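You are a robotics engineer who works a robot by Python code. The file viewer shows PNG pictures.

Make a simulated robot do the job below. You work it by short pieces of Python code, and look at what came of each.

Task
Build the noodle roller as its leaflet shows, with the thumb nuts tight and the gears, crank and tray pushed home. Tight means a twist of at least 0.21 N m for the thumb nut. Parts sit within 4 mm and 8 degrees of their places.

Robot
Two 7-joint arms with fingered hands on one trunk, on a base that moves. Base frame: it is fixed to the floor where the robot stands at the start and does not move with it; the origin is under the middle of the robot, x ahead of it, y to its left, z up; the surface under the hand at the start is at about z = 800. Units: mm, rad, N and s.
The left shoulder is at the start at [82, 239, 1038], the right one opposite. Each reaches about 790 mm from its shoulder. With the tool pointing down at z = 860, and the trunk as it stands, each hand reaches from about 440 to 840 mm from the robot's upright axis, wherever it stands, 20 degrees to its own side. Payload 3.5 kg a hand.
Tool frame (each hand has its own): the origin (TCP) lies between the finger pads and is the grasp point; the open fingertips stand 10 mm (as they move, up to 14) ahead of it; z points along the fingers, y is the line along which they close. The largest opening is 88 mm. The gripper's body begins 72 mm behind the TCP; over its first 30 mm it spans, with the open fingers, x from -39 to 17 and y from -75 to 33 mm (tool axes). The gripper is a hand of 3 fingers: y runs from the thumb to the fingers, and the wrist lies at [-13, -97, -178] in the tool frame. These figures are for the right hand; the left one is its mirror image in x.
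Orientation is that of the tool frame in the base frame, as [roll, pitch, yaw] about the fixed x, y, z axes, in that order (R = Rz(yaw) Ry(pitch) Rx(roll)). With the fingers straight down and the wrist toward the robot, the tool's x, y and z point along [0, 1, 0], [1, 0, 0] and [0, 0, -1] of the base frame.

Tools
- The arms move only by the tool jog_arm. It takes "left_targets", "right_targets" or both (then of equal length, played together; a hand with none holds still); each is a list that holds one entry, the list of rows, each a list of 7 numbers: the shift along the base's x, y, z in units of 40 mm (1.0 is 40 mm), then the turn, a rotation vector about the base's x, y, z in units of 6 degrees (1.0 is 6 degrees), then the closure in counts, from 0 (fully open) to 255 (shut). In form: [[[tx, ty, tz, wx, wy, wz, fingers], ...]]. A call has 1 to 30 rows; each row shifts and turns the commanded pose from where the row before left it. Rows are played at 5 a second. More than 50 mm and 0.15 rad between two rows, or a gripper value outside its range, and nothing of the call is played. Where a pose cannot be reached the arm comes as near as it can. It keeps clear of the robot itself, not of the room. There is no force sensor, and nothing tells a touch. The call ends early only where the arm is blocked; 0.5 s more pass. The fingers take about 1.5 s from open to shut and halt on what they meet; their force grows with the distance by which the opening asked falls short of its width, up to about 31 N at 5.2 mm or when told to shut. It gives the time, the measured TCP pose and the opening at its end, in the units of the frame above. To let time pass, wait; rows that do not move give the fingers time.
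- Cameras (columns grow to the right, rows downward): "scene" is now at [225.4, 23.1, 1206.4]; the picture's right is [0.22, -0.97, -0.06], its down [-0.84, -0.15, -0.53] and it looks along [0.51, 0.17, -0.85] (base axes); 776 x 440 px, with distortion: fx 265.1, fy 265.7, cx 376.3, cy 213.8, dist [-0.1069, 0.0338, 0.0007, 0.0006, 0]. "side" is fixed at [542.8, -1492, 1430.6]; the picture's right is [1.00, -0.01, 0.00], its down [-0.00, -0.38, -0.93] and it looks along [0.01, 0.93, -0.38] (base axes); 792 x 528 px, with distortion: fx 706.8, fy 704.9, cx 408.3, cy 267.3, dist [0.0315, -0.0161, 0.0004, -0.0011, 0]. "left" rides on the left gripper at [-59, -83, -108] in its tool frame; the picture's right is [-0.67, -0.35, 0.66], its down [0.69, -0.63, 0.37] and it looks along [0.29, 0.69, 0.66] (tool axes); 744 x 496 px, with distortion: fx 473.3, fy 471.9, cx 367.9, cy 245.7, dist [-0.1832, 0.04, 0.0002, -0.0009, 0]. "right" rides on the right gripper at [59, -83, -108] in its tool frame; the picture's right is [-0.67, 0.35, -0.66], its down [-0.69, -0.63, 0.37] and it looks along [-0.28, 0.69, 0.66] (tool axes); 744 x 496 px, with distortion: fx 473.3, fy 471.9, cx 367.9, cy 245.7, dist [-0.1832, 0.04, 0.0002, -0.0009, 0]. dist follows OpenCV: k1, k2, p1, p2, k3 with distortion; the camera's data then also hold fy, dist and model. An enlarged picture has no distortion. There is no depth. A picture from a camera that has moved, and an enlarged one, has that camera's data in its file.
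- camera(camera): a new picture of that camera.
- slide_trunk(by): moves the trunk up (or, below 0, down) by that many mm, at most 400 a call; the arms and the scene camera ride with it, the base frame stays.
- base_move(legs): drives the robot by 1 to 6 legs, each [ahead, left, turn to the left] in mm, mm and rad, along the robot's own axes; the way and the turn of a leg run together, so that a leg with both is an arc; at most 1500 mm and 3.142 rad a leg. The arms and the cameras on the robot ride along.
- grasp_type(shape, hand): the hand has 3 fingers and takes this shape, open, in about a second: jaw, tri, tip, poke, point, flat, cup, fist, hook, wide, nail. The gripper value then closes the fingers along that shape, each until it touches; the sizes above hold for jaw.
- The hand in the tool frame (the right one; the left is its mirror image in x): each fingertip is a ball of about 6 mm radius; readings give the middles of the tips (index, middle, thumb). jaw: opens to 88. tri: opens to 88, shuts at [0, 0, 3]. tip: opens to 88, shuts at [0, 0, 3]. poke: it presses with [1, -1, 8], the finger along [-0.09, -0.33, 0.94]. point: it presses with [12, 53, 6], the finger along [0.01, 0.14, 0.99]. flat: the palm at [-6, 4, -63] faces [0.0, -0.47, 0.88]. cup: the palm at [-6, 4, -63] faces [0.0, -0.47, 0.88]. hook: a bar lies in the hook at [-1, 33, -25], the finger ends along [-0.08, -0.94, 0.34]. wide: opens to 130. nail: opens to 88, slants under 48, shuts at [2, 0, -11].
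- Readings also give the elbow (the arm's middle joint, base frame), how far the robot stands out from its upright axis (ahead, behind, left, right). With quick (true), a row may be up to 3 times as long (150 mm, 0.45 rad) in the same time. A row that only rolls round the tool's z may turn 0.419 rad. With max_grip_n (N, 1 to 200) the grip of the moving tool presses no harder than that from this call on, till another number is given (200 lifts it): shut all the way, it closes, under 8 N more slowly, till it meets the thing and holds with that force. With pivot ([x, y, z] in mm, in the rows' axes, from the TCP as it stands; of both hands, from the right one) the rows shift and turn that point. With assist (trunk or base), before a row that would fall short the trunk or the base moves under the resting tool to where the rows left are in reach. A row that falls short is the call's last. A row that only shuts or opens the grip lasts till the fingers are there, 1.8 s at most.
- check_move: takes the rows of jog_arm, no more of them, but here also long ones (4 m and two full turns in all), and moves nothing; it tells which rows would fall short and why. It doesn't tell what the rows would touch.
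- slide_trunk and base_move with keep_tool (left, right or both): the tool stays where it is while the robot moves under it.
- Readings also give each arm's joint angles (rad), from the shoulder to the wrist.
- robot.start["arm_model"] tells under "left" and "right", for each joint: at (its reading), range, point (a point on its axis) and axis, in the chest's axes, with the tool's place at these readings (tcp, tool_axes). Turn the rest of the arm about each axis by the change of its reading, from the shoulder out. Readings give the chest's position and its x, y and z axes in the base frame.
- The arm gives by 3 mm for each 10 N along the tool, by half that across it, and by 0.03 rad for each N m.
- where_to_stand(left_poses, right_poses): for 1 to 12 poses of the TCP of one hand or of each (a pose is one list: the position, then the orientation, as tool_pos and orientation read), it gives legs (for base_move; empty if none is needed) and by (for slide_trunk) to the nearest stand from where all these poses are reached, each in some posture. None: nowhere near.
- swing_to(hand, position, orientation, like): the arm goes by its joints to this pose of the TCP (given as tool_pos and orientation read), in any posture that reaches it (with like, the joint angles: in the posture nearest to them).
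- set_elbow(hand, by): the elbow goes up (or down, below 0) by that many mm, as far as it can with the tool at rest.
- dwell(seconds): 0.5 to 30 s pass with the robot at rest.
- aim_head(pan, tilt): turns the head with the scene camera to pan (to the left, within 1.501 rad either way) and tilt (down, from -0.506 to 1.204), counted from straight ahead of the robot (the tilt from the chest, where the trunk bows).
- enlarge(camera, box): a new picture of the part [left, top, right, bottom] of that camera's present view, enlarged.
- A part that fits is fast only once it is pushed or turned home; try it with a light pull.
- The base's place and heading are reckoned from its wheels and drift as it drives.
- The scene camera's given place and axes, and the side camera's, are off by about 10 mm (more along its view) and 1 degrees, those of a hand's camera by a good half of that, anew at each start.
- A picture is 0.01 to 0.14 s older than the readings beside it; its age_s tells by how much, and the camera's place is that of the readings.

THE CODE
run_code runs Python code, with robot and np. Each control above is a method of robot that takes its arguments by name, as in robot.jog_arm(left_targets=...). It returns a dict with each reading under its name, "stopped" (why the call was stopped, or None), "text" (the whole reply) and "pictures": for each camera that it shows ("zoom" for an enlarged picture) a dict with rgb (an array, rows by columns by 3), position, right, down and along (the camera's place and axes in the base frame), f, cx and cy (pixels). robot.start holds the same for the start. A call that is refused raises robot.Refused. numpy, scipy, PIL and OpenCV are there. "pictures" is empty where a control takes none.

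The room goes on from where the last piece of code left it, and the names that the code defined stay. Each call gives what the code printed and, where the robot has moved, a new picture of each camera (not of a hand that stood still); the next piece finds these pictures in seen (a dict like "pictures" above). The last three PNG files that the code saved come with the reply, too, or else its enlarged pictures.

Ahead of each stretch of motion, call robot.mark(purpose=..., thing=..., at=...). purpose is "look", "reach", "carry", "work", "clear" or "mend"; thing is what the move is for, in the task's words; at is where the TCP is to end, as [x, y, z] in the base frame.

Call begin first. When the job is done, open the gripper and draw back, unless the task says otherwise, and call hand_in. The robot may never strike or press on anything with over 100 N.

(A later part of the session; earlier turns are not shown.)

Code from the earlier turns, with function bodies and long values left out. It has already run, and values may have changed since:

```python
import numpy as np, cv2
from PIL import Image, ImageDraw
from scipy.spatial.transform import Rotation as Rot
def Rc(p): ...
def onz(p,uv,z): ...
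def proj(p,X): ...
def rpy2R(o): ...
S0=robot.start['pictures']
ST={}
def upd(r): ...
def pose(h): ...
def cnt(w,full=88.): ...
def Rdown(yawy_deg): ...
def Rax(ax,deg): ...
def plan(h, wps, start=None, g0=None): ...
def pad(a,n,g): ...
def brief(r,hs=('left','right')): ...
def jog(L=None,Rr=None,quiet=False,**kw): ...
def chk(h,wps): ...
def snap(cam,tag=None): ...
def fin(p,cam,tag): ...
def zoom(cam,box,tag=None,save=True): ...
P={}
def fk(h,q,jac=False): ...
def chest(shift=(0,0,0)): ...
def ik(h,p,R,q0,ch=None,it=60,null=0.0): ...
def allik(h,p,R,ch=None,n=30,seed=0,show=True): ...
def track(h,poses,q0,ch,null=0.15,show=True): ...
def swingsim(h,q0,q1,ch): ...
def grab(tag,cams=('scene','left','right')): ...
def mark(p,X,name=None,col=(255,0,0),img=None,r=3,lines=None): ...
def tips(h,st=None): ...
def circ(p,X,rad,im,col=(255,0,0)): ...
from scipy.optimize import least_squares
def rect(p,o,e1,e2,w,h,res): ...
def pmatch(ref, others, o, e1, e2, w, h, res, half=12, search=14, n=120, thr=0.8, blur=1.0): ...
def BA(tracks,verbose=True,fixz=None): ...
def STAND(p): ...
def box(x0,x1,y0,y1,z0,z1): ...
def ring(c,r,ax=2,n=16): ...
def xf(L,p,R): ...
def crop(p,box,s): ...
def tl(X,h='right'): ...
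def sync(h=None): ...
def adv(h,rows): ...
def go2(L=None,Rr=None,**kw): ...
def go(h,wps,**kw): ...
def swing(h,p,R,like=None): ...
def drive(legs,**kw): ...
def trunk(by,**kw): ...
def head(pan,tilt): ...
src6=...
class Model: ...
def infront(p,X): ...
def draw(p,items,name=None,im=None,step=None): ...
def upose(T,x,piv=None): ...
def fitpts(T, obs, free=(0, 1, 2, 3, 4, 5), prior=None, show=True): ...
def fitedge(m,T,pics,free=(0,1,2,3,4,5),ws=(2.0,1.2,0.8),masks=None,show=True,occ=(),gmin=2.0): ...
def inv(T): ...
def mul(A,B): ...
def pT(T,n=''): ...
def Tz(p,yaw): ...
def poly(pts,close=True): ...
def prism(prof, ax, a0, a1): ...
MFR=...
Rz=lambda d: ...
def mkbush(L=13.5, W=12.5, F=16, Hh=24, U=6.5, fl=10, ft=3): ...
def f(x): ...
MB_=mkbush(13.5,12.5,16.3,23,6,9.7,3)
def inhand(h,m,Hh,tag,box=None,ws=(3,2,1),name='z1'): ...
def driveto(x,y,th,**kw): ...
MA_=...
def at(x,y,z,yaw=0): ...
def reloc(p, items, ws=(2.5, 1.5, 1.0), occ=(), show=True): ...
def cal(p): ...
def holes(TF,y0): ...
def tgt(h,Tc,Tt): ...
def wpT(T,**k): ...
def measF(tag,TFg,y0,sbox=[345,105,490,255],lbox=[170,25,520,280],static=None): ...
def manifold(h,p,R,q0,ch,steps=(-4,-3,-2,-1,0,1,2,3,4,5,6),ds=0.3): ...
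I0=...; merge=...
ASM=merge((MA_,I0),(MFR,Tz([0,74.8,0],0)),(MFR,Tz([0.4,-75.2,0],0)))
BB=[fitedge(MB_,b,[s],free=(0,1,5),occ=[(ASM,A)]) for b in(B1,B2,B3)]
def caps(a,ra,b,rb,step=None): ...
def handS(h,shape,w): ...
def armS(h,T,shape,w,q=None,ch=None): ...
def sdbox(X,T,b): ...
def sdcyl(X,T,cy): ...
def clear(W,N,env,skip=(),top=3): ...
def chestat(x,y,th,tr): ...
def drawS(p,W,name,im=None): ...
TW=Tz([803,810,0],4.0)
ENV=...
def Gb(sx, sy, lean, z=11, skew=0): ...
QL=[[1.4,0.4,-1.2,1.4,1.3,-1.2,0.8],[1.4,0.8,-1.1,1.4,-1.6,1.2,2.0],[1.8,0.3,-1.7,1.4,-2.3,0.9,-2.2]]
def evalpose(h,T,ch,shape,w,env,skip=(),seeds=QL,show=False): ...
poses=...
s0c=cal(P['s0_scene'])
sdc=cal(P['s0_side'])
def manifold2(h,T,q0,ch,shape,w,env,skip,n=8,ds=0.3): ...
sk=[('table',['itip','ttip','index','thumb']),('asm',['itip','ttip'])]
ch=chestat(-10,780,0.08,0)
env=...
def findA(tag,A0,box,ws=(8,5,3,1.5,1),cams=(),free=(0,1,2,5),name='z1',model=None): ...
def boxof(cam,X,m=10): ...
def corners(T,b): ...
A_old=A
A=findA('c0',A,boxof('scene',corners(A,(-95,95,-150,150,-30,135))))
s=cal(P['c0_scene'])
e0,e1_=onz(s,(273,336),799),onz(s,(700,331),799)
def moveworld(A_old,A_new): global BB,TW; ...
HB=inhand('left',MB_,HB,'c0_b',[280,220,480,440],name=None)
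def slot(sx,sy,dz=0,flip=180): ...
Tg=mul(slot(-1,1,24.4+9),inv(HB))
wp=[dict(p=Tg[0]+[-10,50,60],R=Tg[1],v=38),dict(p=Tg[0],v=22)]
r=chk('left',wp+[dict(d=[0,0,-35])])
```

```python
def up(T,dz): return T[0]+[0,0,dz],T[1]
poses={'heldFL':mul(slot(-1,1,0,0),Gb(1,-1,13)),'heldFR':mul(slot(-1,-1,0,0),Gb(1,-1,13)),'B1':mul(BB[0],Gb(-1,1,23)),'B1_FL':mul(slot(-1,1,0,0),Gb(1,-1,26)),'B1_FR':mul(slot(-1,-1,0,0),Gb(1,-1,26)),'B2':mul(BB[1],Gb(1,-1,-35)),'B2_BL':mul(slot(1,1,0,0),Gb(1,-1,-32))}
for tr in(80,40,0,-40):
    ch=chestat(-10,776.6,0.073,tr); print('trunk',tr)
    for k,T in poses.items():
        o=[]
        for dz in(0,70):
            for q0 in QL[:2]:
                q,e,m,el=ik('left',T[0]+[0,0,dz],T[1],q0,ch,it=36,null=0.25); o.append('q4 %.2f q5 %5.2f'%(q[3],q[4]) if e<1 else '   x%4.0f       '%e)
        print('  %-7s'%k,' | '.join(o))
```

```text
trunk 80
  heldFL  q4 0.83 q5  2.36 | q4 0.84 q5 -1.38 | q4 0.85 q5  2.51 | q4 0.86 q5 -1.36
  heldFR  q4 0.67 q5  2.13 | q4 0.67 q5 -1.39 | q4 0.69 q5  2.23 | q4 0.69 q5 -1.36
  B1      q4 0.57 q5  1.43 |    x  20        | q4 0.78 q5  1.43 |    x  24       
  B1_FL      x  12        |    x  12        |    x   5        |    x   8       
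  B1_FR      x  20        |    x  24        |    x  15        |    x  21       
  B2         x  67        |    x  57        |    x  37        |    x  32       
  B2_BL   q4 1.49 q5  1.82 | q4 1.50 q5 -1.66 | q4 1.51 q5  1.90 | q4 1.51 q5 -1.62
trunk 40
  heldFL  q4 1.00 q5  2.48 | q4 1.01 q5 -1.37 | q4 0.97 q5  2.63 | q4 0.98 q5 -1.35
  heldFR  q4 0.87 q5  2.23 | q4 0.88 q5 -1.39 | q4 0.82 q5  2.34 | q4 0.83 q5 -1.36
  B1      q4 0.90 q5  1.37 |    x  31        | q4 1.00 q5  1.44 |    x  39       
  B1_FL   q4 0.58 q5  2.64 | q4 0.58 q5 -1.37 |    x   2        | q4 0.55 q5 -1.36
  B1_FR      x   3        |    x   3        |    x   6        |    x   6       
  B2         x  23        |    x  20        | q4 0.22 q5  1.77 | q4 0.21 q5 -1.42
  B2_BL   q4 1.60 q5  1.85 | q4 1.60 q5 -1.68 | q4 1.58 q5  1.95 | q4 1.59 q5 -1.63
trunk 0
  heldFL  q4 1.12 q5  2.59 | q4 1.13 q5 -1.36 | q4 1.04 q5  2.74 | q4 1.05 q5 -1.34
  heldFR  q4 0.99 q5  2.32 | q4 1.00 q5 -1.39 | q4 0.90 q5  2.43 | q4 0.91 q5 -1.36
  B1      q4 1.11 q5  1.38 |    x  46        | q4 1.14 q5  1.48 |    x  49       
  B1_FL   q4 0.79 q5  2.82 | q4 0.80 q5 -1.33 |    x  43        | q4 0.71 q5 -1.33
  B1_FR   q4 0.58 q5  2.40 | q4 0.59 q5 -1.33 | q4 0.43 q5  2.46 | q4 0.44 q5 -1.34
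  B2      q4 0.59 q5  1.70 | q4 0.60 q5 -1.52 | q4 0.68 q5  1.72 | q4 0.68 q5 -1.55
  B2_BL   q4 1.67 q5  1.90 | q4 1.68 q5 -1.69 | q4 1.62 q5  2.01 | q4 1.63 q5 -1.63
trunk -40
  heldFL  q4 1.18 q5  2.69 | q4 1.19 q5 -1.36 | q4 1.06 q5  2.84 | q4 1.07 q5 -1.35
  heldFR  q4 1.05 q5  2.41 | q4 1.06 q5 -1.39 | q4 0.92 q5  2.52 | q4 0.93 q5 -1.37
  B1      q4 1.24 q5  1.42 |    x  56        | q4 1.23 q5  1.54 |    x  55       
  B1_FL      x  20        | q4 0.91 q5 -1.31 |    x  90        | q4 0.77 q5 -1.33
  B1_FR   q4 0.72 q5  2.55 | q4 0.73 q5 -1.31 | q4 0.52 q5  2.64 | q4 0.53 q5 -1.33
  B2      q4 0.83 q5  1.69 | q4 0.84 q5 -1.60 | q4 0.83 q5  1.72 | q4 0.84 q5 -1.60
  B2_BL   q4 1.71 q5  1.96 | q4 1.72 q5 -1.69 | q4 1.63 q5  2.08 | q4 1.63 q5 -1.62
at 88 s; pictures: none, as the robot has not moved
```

```python
robot.mark(purpose='carry',thing='bushing',at=[float(x) for x in Tg[0]-[0,0,33]])
r=trunk(-135,keep_tool='right')
def measB(tag,h,Hh,Ts,cams=('scene','right'),lbox=[230,170,530,450],part=None,reg=(-70,70,-45,45,-50,70)):
    part=part or MB_; Tg_=mul(pose(h),Hh); pics=[]
    for c in cams:
        bx=boxof(c,corners(Ts,reg),4); z=zoom(c,bx,tag+'_'+c,False)
        pics.append(reloc(z,(ASM,A),occ=[(part,Tg_)],ws=(3.5,2,1),show=False))
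    zo=zoom(h,lbox,tag+'_own',False); T1=fitedge(part,Tg_,[zo],ws=(3,2,1),occ=[(ASM,A)],show=False)
    qo=reloc(zo,(ASM,A),occ=[(part,T1)],ws=(3.5,2,1),show=False); D=mul((qo['position'],Rc(qo)),inv((cal(zo)['position'],Rc(cal(zo))))); To=mul(D,T1); pT(mul(inv(Ts),To),'own cam only, rel. seat')
    T2=fitedge(part,To,pics+[qo],ws=(3,2,1),occ=[(ASM,A)]); pT(mul(inv(Ts),T2),'all, rel. seat')
    for i,q in enumerate(pics+[qo]): draw(q,[(ASM,A),(part,T2)],'z%d'%(i+1))
    return T2
A_old=A; A=findA('c2',A,boxof('scene',corners(A,(-95,95,-150,150,-30,135))),cams=('left','right')); moveworld(A_old,A)
Tg=mul(slot(-1,1,24.4+9),inv(HB))
wp=[dict(p=Tg[0]+[-10,55,35],R=Tg[1],v=38),dict(p=Tg[0],v=22)]
r=chk('left',wp+[dict(d=[0,0,-35])])
```

```text
left p [ 389.5 1052.4 1007.5] y [ 0.437 -0.9    0.007] z [ 0.006 -0.005 -1.   ] w 17.7 q [ 1.04  1.75 -0.37  2.14  2.58 -1.36 -0.03] elb [ 127. 1312. 1122.]
right p [ 533.9  620.2 1022.4] y [ 0.12   0.993 -0.001] z [-0.006  0.    -1.   ] w 42.8 q [ 1.66  1.33 -0.96  1.66 -1.48  1.58  2.06] elb [ 325.  343. 1118.]
t 90.7 base [-10.0, 777.0, 0.073] chest [40.1, 780.6, 1056.6]
[-141.0, 313.0] [0.9626, 0.0737, -0.2607]
  edges: ['c2_s n888 in0.64', 'c2_left n734 in0.55', 'c2_right n920 in0.78']
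A [543.9 786.8 833.2] rpy deg [ 0.   0.  -8.9]
left 4 rows: every row is in reach
left fingertips at the last pose, as now bent (base frame): [[539.0, 843.0, 914.0], [560.0, 859.0, 963.0], [544.0, 876.0, 915.0]]
at 91 s; pictures: scene, left, side, z1.png
```

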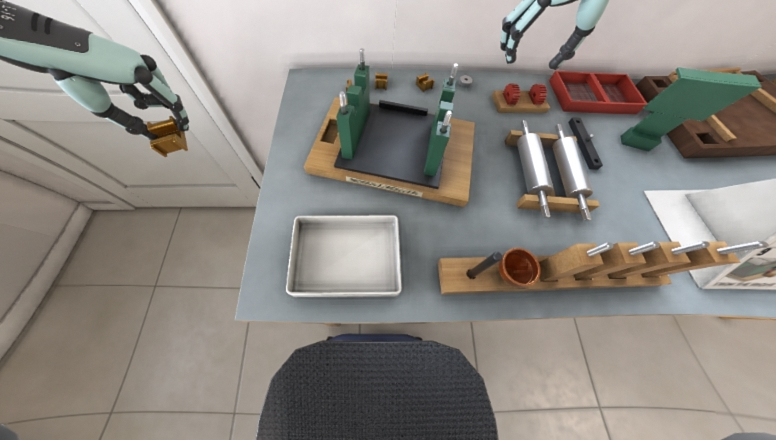

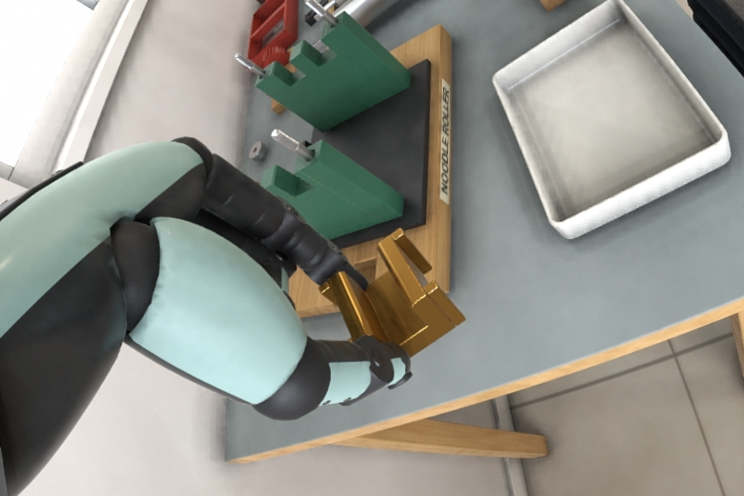

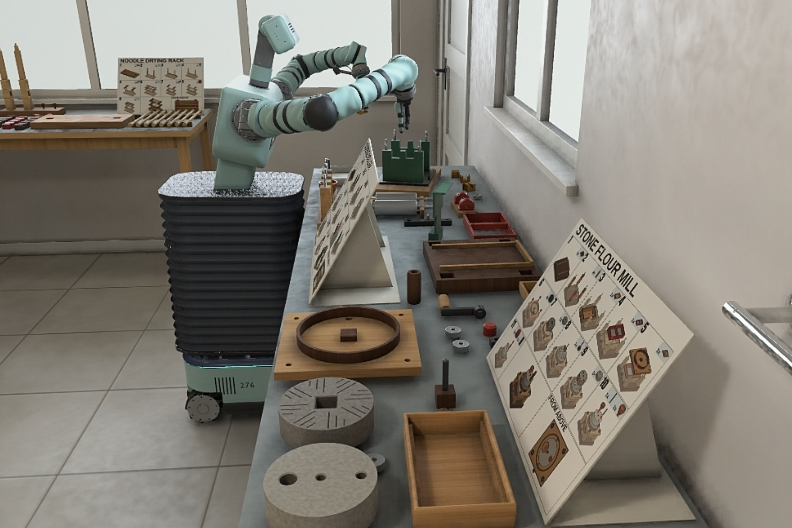

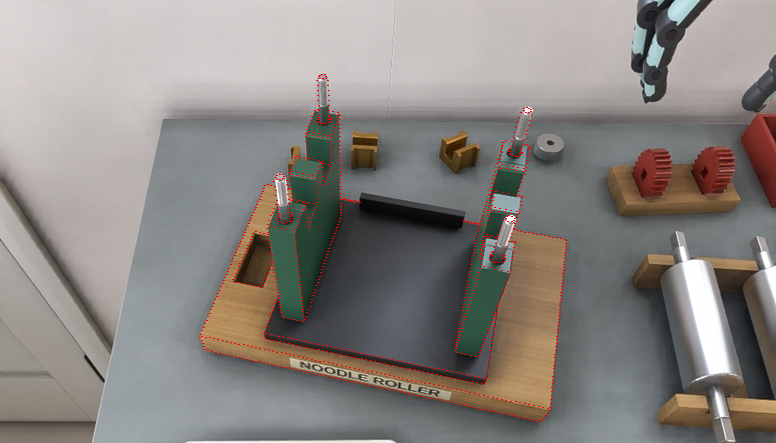

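```python
FRM={1:Tz([0,74.8,0],0),-1:Tz([0.4,-75.2,0],0)}; EXTRA=[]
def rebuild():
    global ASM
    ASM=merge((MA_,I0),(MFR,FRM[1]),(MFR,FRM[-1]),*EXTRA); ENV['asm']=(ASM,A)
def fitframes(pics,sides=(1,-1)):
    qs=[reloc(p,(ASM,A),show=False) for p in pics]
    for s in sides:
        T=fitedge(MFR,mul(A,FRM[s]),qs,free=(0,1,5),ws=(2,1),occ=[(ASM,A)],show=False); FRM[s]=mul(inv(A),T); pT(FRM[s],'frame %d'%s)
    rebuild()
zr=zoom('right',[50,30,480,470],'c2_rz',False); zl=zoom('left',[220,0,470,260],'c2_lz',False)
fitframes([P['c2_s'],zr,zl])
def slot(sx,sy,dz=0,flip=180): return mul(mul(A,FRM[sy]),Tz([sx*22.75,0,76.6+dz],flip))
Tg=mul(slot(-1,1,24.4+9),inv(HB))
go('left',[dict(p=Tg[0]+[-10,55,35],R=Tg[1],v=38),dict(p=Tg[0],v=22)])
TB=measB('c3','left',HB,slot(-1,1))
```

```text
frame 1 [ 0. 75.  0.] rpy deg [0.  0.  0.5]
frame -1 [  0.4 -75.    0. ] rpy deg [0.  0.  0.5]
left p [542.2 860.2 952.5] y [-0.138 -0.99   0.006] z [-0.226  0.025 -0.974] w 17.5 q [ 1.65  0.64 -0.86  1.12  2.65 -2.01 -0.16] elb [ 370. 1104. 1048.]
t 92.9 base [-10.0, 777.0, 0.073] chest [40.3, 780.1, 1056.4]
   left meas-cmd [-0.9 -1.6 -1.7] [ 0.27  0.22 -0.21]
own cam only, rel. seat [-2.6  1.9 31.5] rpy deg [-0.6  7.4  5.4]
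  edges: ['c3_scene n147 in0.21', 'c3_right n174 in0.28', 'c3_own n394 in0.38']
all, rel. seat [-2.4  1.2 32.3] rpy deg [-2.   8.4  5.6]
at 93 s; pictures: scene, left, side, z1.png, z2.png, z3.png
```

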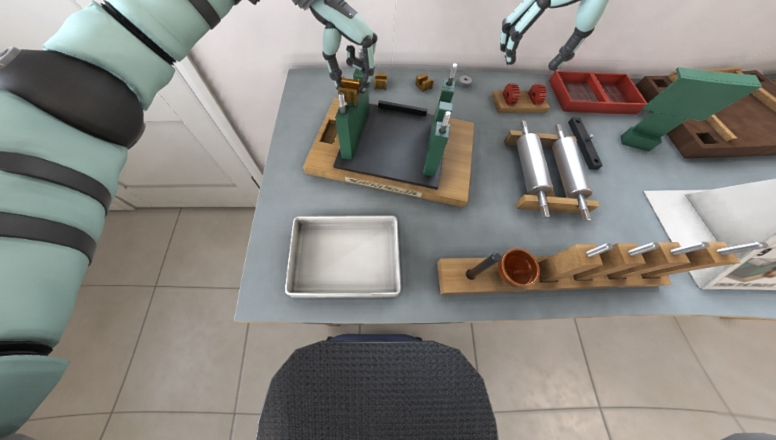

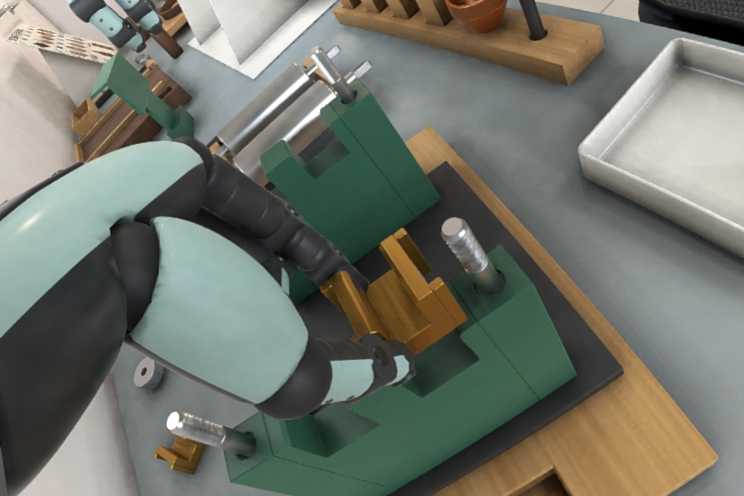

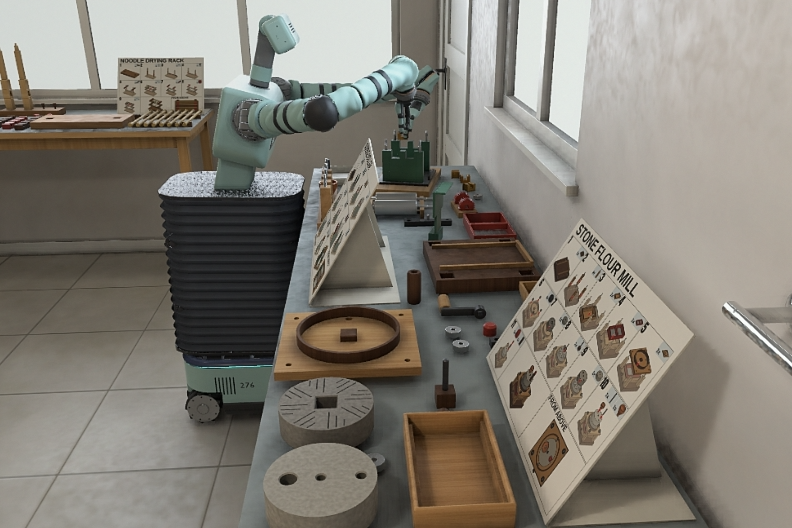

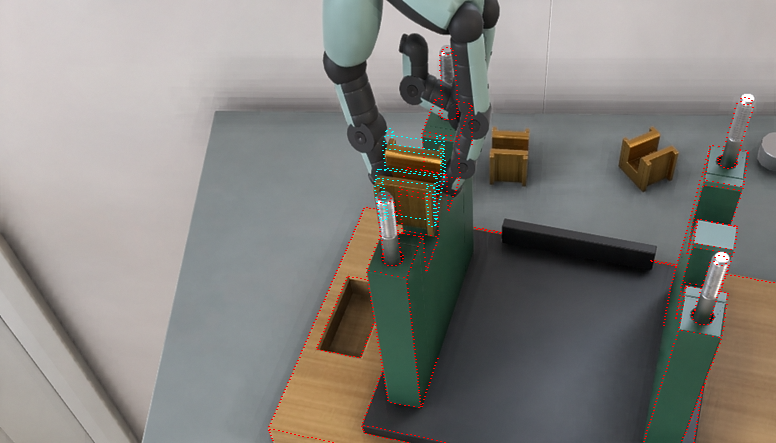

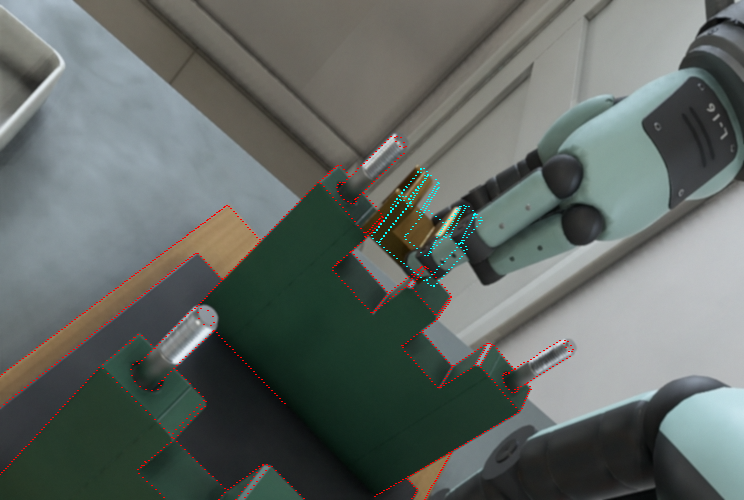

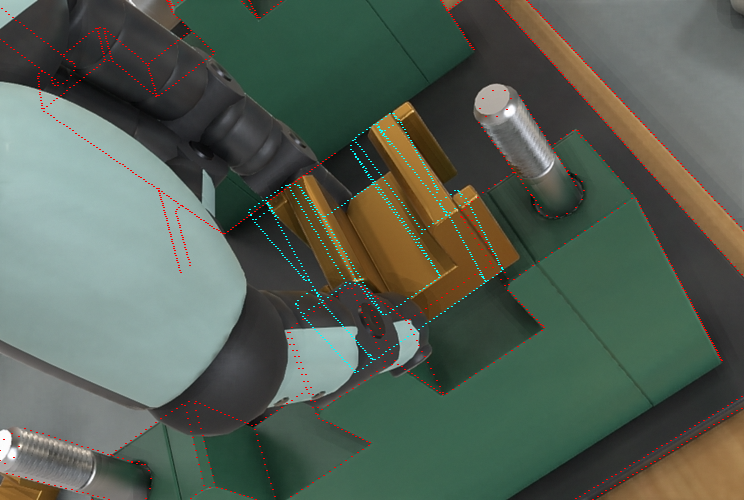

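```python
TC={}
for h in('left','right'):
    p=S0[h]; TC[h]=mul(inv((np.array(robot.start[h+'_tool_pos']),rpy2R(robot.start[h+'_orientation']))),(np.array(p['position']),Rc(p))); print(h,TC[h][0])
def toolof(p):
    p=p.get('raw',p); return mul((np.array(p['position']),Rc(p)),inv(TC[p['cam']]))
class Sph:
    def __init__(s,W): s.W=W; s.edges=[];s.boxes=[];s.cyls=[]
    def vis(s,X,o):
        d=o-X; L=np.linalg.norm(d,axis=1); d=d/L[:,None]; v=s.W[None,:,:3]-X[:,None]; t=np.einsum('nkj,nj->nk',v,d); r2=(v*v).sum(2)-t*t
        return ~((r2<s.W[None,:,3]**2)&(t>-2)&(t<L[:,None]-25)).any(1)
def handocc(h,T=None,grow=1.0):
    ft=np.array(ST[h+'_fingertips']); w=ft[0,1]-ft[2,1]-11; S,N=handS(h,'jaw' if ST[h+'_shape'] in('jaw','tri','wide') else 'tip',w); S=S[~np.isin(N,['cam','camarm','cable','ring','wrist'])].copy(); S[:,3]+=grow
    return (Sph(S),T or pose(h))
def inhand(h,m,Hh,tag,box=None,ws=(3,2,1),name='z1',occ=()):
    a=zoom(h,box,tag,False) if box else snap(h,tag); Tq=toolof(a)
    T=fitedge(m,mul(Tq,Hh),[a],ws=ws,occ=[handocc(h,Tq)]+list(occ)); H2=mul(inv(Tq),T); pT(H2,'t=%.1f in hand'%ST['time_s']); pT(T,'   world'); print('   tips in part',((np.array(ST[h+'_fingertips'])-H2[0])@H2[1]).round(1).tolist())
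    if name: draw(a,[(m,T)],name)
    return H2
def zoom(cam,box,tag=None,save=True):
    r=upd(robot.enlarge(camera=cam,box=[float(b) for b in box])); p=fin(dict(r['pictures']['zoom']),cam,tag)
    if save and tag: Image.fromarray(p['rgb']).save(tag+'.png')
    return p
for k in('a15_b','b0_b','c0_b'): pT(mul(inv(toolof(P[k])),P[k]['L']),k+' readings vs picture')
a=P['c0_b']; HB=mul(inv(toolof(a)),mul(a['L'],HB)); pT(HB)
def measB(tag,h,Hh,Ts,cams=('scene','right'),lbox=[230,170,530,450],part=None,reg=(-70,70,-45,45,-50,70),ws=(3,2,1)):
    part=part or MB_; pics=[]
    zo=zoom(h,lbox,tag+'_own',False); Tq=toolof(zo); ho=handocc(h,Tq); T1=fitedge(part,mul(Tq,Hh),[zo],ws=ws,occ=[ho,(ASM,A)],show=False); Hn=mul(inv(Tq),T1); pT(Hn,'in hand')
    qo=reloc(zo,(ASM,A),occ=[(part,T1),ho],ws=(3.5,2,1),show=False); D=mul((qo['position'],Rc(qo)),inv((cal(zo)['position'],Rc(cal(zo))))); To=mul(D,T1); pT(mul(inv(Ts),To),'own cam only, rel. seat'); ho=(ho[0],mul(D,Tq))
    for c in cams:
        bx=boxof(c,corners(Ts,reg),4); z=zoom(c,bx,tag+'_'+c,False)
        pics.append(reloc(z,(ASM,A),occ=[(part,To),ho],ws=(3.5,2,1),show=False))
    T2=fitedge(part,To,pics+[qo],ws=(2,1.2,0.8),occ=[ho,(ASM,A)]); pT(mul(inv(Ts),T2),'all, rel. seat')
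    for i,q in enumerate(pics+[qo]): draw(q,[(ASM,A),(part,T2)],'z%d'%(i+1))
    return T2,Hn
TB,HB=measB('c3','left',HB,slot(-1,1))
```

```text
left [ -58.827  -84.341 -106.691]
right [  59.709  -81.421 -108.85 ]
a15_b readings vs picture [ 0.4 -2.3  1.5] rpy deg [-0.1  0.1 -0.1]
b0_b readings vs picture [0.9 1.3 2.7] rpy deg [-0.1  0.2 -0.1]
c0_b readings vs picture [-0.3 -1.9  1.9] rpy deg [ 0.   0.1 -0.2]
 [-7.8 -3.  14.9] rpy deg [ 179.2  -13.  -179.4]
in hand [-7.8 -3.  15.7] rpy deg [180.  -16.6 177.1]
own cam only, rel. seat [ 2.3  1.8 31.7] rpy deg [-0.5  3.5  3.1]
  edges: ['c3_scene n157 in0.68', 'c3_right n215 in0.44', 'c3_own n614 in0.64']
all, rel. seat [ 2.2  2.7 30.4] rpy deg [-0.4  3.4  3.2]
at 93 s; pictures: z1.png, z2.png, z3.png
```

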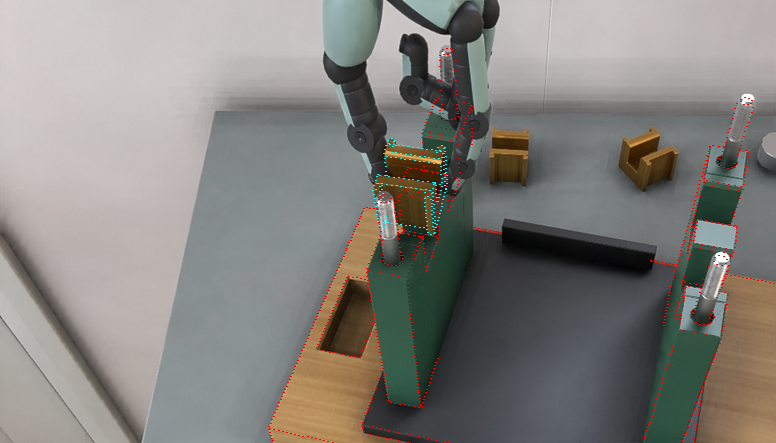

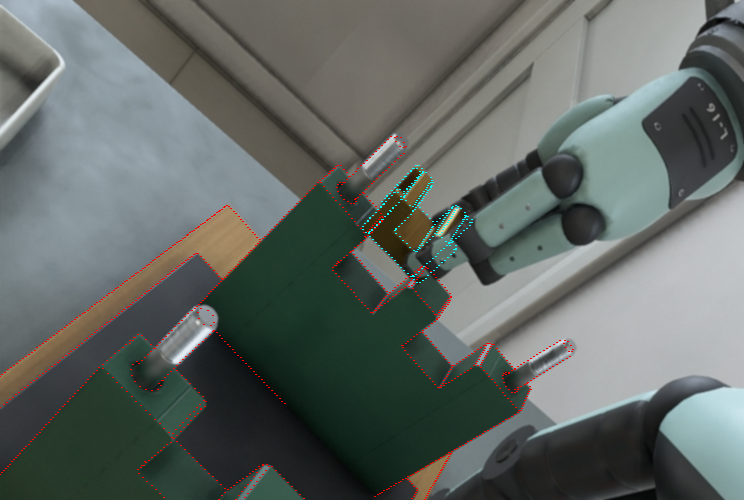

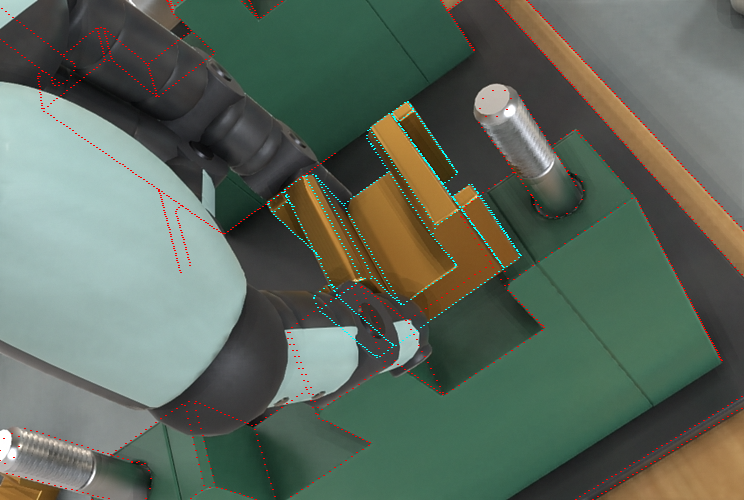

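```python
for h in('left','right'):
    L=[mul(inv(p['L' if h=='left' else 'R']),(np.array(p['position']),Rc(p))) for k,p in P.items() if p['cam']==h and 'L' in p and 'raw' not in p]
    TC[h]=(np.array([59 if h=='right' else -59,-83,-108.]),Rot.from_matrix([x[1] for x in L]).mean().as_matrix()); print(h,len(L),np.median([x[0] for x in L],0))
c=TB[0]+[0,0,8]
for cam,tag,r_ in(('scene','c4_s',33),('right','c4_r',33),('left','c4_l',24)):
    p=cal(snap(cam)); u,v=proj(p,c)[0]; k=r_*p['f']/np.linalg.norm(c-p['position']); zoom(cam,[u-k*1.3,v-k*.87,u+k*1.3,v+k*.87],tag)
```

```text
left 29 [ -58.9    -82.773 -108.648]
right 25 [  59.079  -83.191 -108.472]
at 93 s; pictures: c4_s.png, c4_r.png, c4_l.png
```

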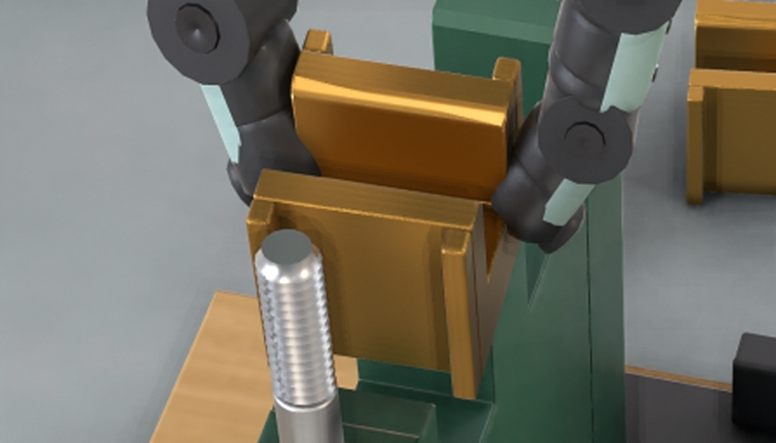

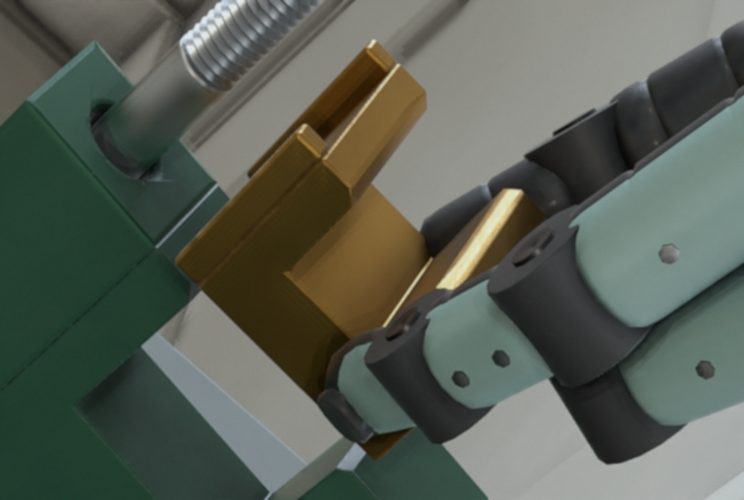

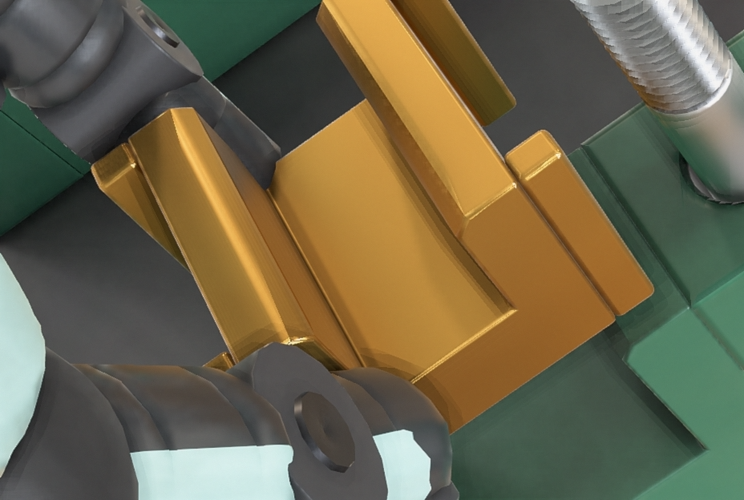

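```python
def camT(p): p=cal(p); return np.array(p['position']),Rc(p)
def withD(p,D):
    q=dict(cal(p)); T=mul(D,camT(p)); q['position']=T[0]; q['right'],q['down'],q['along']=T[1].T; q['fixed']=True; return q
def relocD(p,occ=(),model=None,ws=(3.5,2,1)):
    q=reloc(p,(model or ASM,A),occ=occ,ws=ws,show=False); return mul(camT(q),inv(camT(p)))
ho=handocc('left'); oc=[(MB_,TB),ho]
Ds=relocD(P['c3_scene'],oc); Dr=relocD(P['c3_right'],oc); Dl=relocD(snap('left','c4_lf'),oc)
s,r_,l=withD(P['c4_s'],Ds),withD(P['c4_r'],Dr),withD(P['c4_l'],Dl)
def f(x,show=False):
    t,R=upose(TB,x[:6]); L,F,H,U,fl,W,ft=x[6:13]
    ob=[(s,(475,400),(F,L,0)),(s,(454,398),(F,L-ft,0)),(s,(467,252),(F,L,H)),(s,(443,250),(F,L-ft,H)),(s,(246,222),(F,-L,H)),(s,(254,195),(W,-L,H)),(s,(473,228),(W,L,H)),(s,(308,28),(-F,-L,H)),(s,(519,59),(-F,L,H)),
    (r_,(175,262),(F,L,0)),(r_,(202,288),(W,L,0)),(r_,(303,124),(F,L,H)),(r_,(326,157),(W,L,H)),(r_,(286,273),(U,L,fl)),(r_,(374,39),(F,-L,H)),(r_,(376,459),(-F,L,0)),(r_,(372,185),(U,-L,fl)),
    (l,(655,290),(F,-L,0)),(l,(616,319),(W,-L,0)),(l,(561,152),(F,-L,H)),(l,(519,184),(W,-L,H)),(l,(517,310),(U,-L,fl)),(l,(415,382),(-U,-L,fl)),(l,(367,98),(U,L,fl)),(l,(91,164),(-F,L,H)),(l,(127,141),(-W,L,H))]
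    off={id(s):x[13:15],id(r_):x[15:17],id(l):x[17:19]}
    r=[(proj(p,R@np.array(X)+t)[0]-uv)*np.linalg.norm(t-p['position'])/p['f']+off[id(p)] for p,uv,X in ob]
    if show: print(np.linalg.norm(r,axis=1).round(1))
    return np.r_[np.ravel(r),x[13:]*0.5]
so=least_squares(f,np.r_[np.zeros(6),13.5,16.3,23,6,9.7,12.5,3,np.zeros(6)],loss='soft_l1',f_scale=0.3); f(so.x,True); print(so.x[6:].round(2))
TBm=upose(TB,so.x[:6]); pT(mul(inv(slot(-1,1)),TBm),'rel seat')
```

```text
[0.2 0.2 0.4 0.2 0.2 0.2 0.2 0.2 0.  0.1 0.2 0.9 0.1 1.1 0.3 0.1 1.  0.2 0.1 0.2 0.2 0.8 2.  0.  0.1 0.5]
[13.42 16.23 23.4   5.48  9.61 12.18  2.74  0.2   0.04  0.43  0.03  0.23  0.12]
rel seat [ 2.1  3.  30.1] rpy deg [-0.2  3.4  2.7]
at 93 s; pictures: none, as the robot has not moved
```

```python
MB_=mkbush(13.4,12.2,16.2,23.4,5.7,9.6,2.75)
HB=mul(inv(mul(Dl,toolof(P['c4_lf']))),TBm)
go('left',[wpT(tgt('left',TBm,slot(-1,1,26.8)),n=3)])
TB,HB=measB('c5','left',HB,slot(-1,1),ws=(1.5,1))
```

```text
left p [545.4 860.6 947.1] y [-0.181 -0.983  0.014] z [-0.282  0.038 -0.959] w 17.5 q [ 1.68  0.58 -0.89  0.97  2.75 -2.12 -0.18] elb [ 370. 1084. 1055.]
t 94.0 base [-10.0, 777.0, 0.073] chest [40.3, 780.2, 1056.4]
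   left meas-cmd [-1.  -3.2 -2.9] [ 0.15  0.18 -0.07]
in hand [-9.1 -2.1 13.8] rpy deg [-179.5  -16.3  177.3]
own cam only, rel. seat [-0.1 -1.5 28.6] rpy deg [0.4 0.  0.6]
  edges: ['c5_scene n111 in0.28', 'c5_right n191 in0.37', 'c5_own n627 in0.51']
all, rel. seat [-0.1 -1.6 28.9] rpy deg [0.4 0.1 0.6]
at 94 s; pictures: scene, left, side, z1.png, z2.png, z3.png
```

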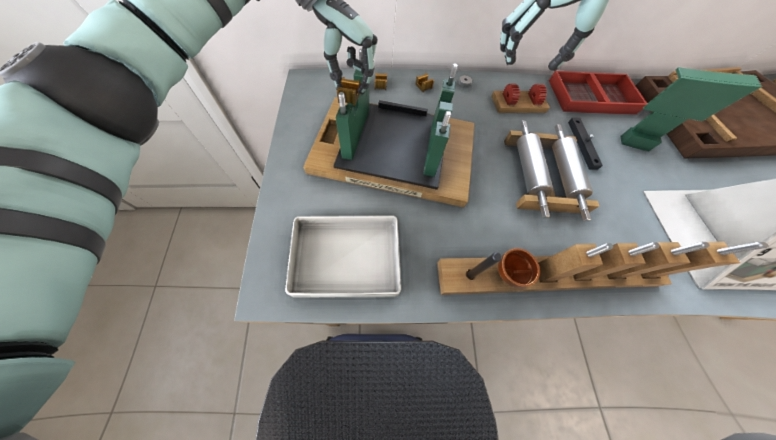

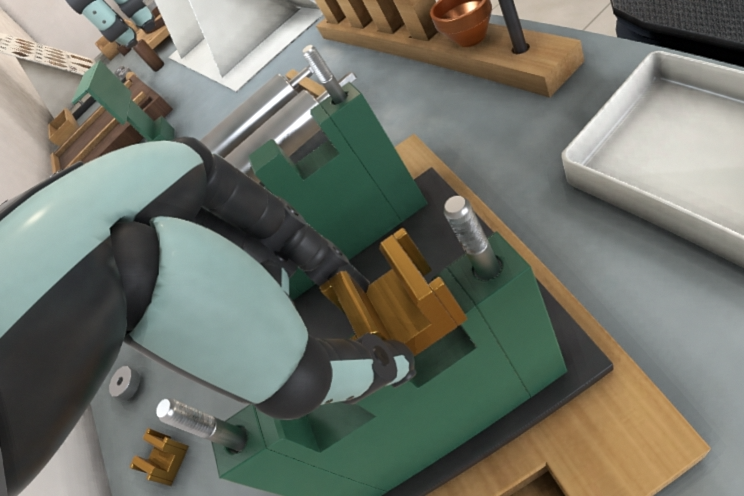

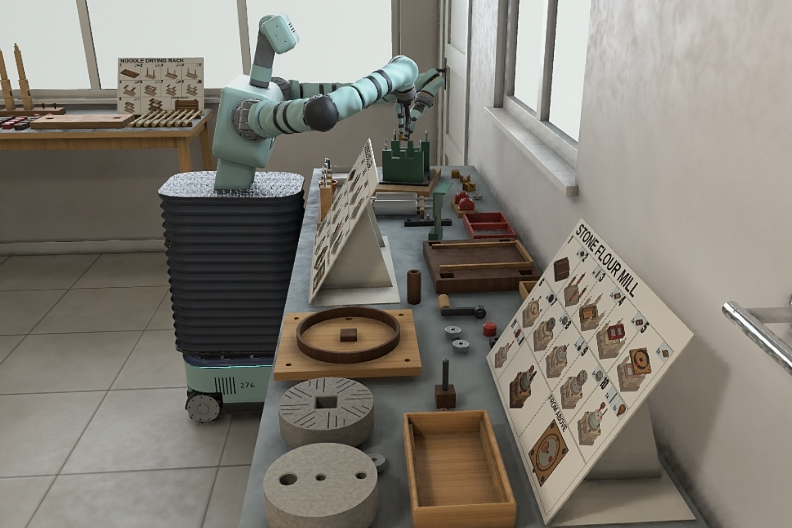

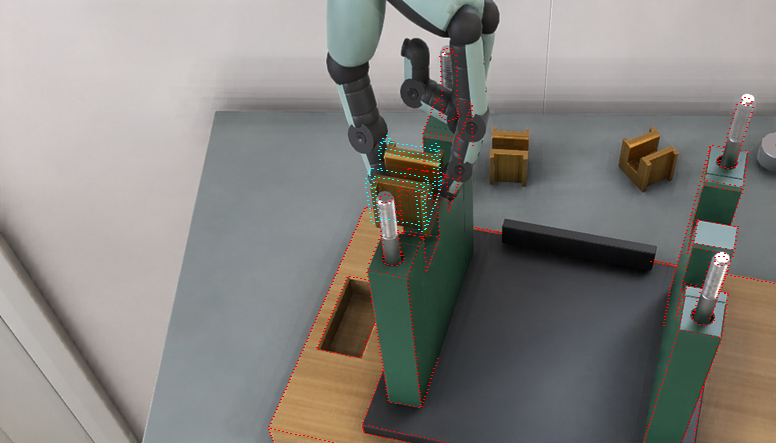

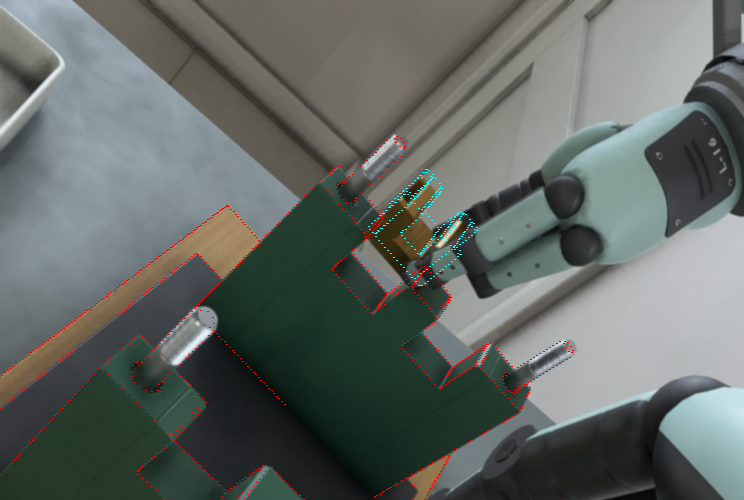

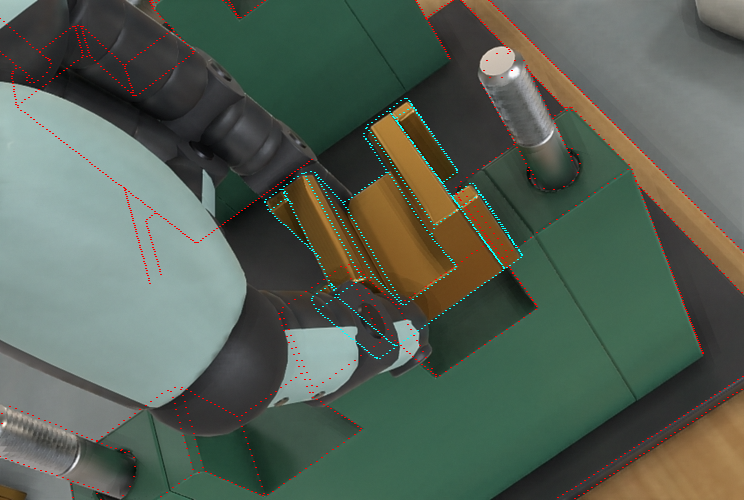

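```python
src6=src6.replace("masks=None,show=True,occ=(),gmin=2.0):","masks=None,show=True,occ=(),gmin=2.0,feat=None,prior=(5,5,5,.08,.08,.08)):").replace("G=[cv2.GaussianBlur(p['rgb'].astype(np.float32),(0,0),1.0) for p in pics]","G=[cv2.GaussianBlur(p['rgb'].astype(np.float32) if feat is None else np.dstack([feat(p['rgb'].astype(np.float32))]*3)/1.73,(0,0),1.0) for p in pics]").replace("np.array([5,5,5,.08,.08,.08])[free]","np.array(prior)[free]")
open('lib6.py','w').write(src6); exec(src6)
def brass(x): return 255*np.clip(((x[...,0]-x[...,2])/(x[...,0]+x[...,2]+12)-0.08)/0.3,0,1).astype(np.float32)
def zoomat(cam,c,r_,tag=None,save=False):
    p=cal(snap(cam)); u,v=proj(p,c)[0]; k=r_*p['f']/np.linalg.norm(c-p['position']); H_,W_=p['rgb'].shape[:2]
    b=[max(0,u-k*1.3),max(0,v-k*.87),min(W_,u+k*1.3),min(H_,v+k*.87)]
    return zoom(cam,b,tag or cam+'_z',save)
def measB(tag,h,Hh,Ts,cams=('scene','right'),part=None,feat=brass,rad=33,ws=(2.5,1.5,0.8),reg=(-70,70,-45,45,-50,70),ctr=(0,0,10),gmin=8):
    part=part or MB_; fo=snap(h,tag+'_full'); Tq=toolof(fo); T0=mul(Tq,Hh); ho=handocc(h,Tq)
    Do=relocD(fo,[(part,T0),ho]); T0=mul(Do,T0); ho=(ho[0],mul(Do,Tq)); pT(mul(inv(Ts),T0),'by grip, rel. seat'); c=T0[0]+T0[1]@np.array(ctr)
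    pics=[withD(zoomat(h,c,rad,tag+'_own'),Do)]
    for cam in cams:
        D=relocD(zoom(cam,boxof(cam,corners(Ts,reg),4),tag+'_w'+cam,False),[(part,T0),ho]); pics.append(withD(zoomat(cam,c,rad*1.15,tag+'_'+cam),D))
    T2=fitedge(part,T0,pics,ws=ws,occ=[ho,(ASM,A)],feat=feat,gmin=gmin); pT(mul(inv(Ts),T2),'all, rel. seat')
    ims=[np.array(draw(q,[(ASM,A),(part,T2)]).resize((620,int(620*q['rgb'].shape[0]/q['rgb'].shape[1])))) for q in pics]
    for i,q in enumerate(pics): draw(q,[(ASM,A),(part,T2)],'z%d'%(i+1))
    return T2,mul(inv(ho[1]),T2)
HB0=mul(inv(mul(Dl,toolof(P['c4_lf']))),TBm)
TB,HB=measB('c5','left',HB0,slot(-1,1))
```

```text
by grip, rel. seat [-0.4  0.2 26.4] rpy deg [0.2 0.2 0.1]
  edges: ['c5_own n514 in0.52', 'c5_scene n378 in0.62', 'c5_right n519 in0.44']
all, rel. seat [-0.7  0.3 26.2] rpy deg [-0.4  1.  -0.7]
at 94 s; pictures: z1.png, z2.png, z3.png
```

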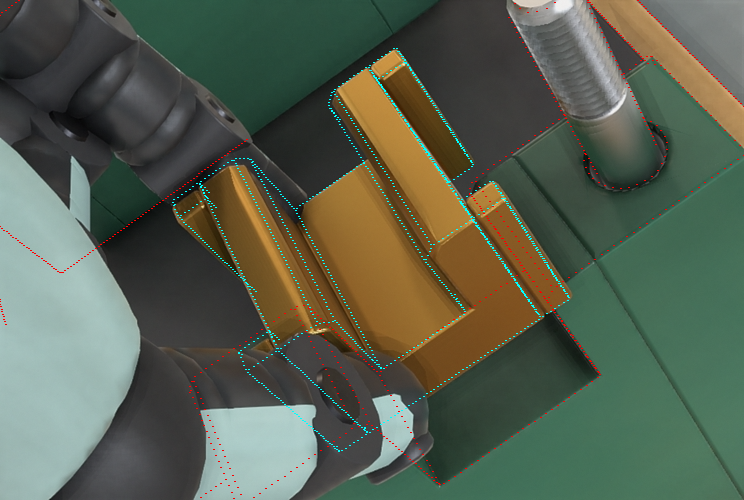

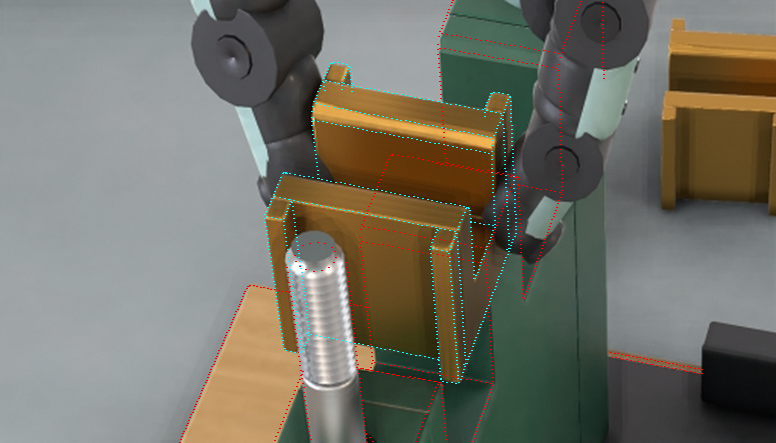

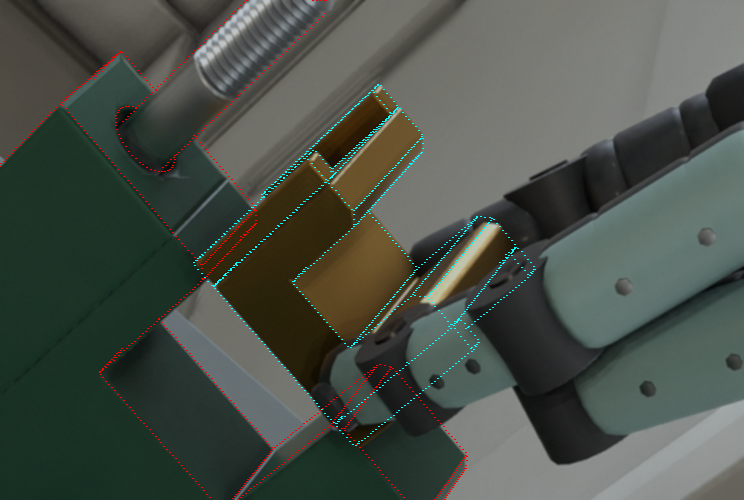

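```python
def mkbush2(L=13.4,W=12.2,F=16.2,Hh=23.4,U=6.4,fl=9.6,ft=2.75,c=1.8):
    prof=[(-W,0),(W,0),(W,Hh),(U+c,Hh),(U,Hh-c),(U,fl),(-U,fl),(-U,Hh-c),(-U-c,Hh),(-W,Hh)]
    bx=[(-W,W,-L,L,0,fl),(-W,-U,-L,L,0,Hh-1.5),(U,W,-L,L,0,Hh-1.5),(-W,-U-c,-L,L,0,Hh),(U+c,W,-L,L,0,Hh)]; E=prism(prof,1,-L,L)
    for sx in(1,-1):
        for sy in(1,-1):
            b=(*sorted((sx*W,sx*F)),*sorted((sy*L,sy*(L-ft))),0,Hh-0.2); bx.append(b); E+=box(*b)
    return Model(bx,E)
MB_=mkbush2()
TB,HB=measB('c5','left',HB0,slot(-1,1),ws=(1.5,0.8))
Tq=tgt('left',TB,slot(-1,1,24.8))
go('left',[wpT(Tq,n=1),dict(d=[0,0,-6],v=2),dict(d=[0,0,-17.5],v=4.5)])
TB,HB2=measB('c6','left',HB,slot(-1,1))
```

```text
by grip, rel. seat [-0.4  0.2 26.4] rpy deg [0.2 0.2 0.1]
  edges: ['c5_own n499 in0.56', 'c5_scene n400 in0.62', 'c5_right n502 in0.64']
all, rel. seat [-0.6  0.3 26.2] rpy deg [-0.4  0.1 -0.5]
left p [544.4 861.8 923.4] y [-0.174 -0.985  0.022] z [-0.282  0.029 -0.959] w 17.9 q [ 1.62  0.58 -0.88  1.01  2.69 -2.06 -0.21] elb [ 371. 1090. 1034.]
t 95.9 base [-10.0, 777.0, 0.073] chest [40.2, 780.3, 1056.4]
   left meas-cmd [-1.5 -2.6 -1.7] [ 0.09  0.07 -0.17]
by grip, rel. seat [0.4 0.3 1.3] rpy deg [0.1 0.1 0.1]
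  edges: ['c6_own n396 in0.40', 'c6_scene n317 in0.52', 'c6_right n438 in0.66']
all, rel. seat [0.4 0.2 1.5] rpy deg [ 0.1 -1.5 -1.4]
at 96 s; pictures: scene, left, side, z1.png, z2.png, z3.png
```

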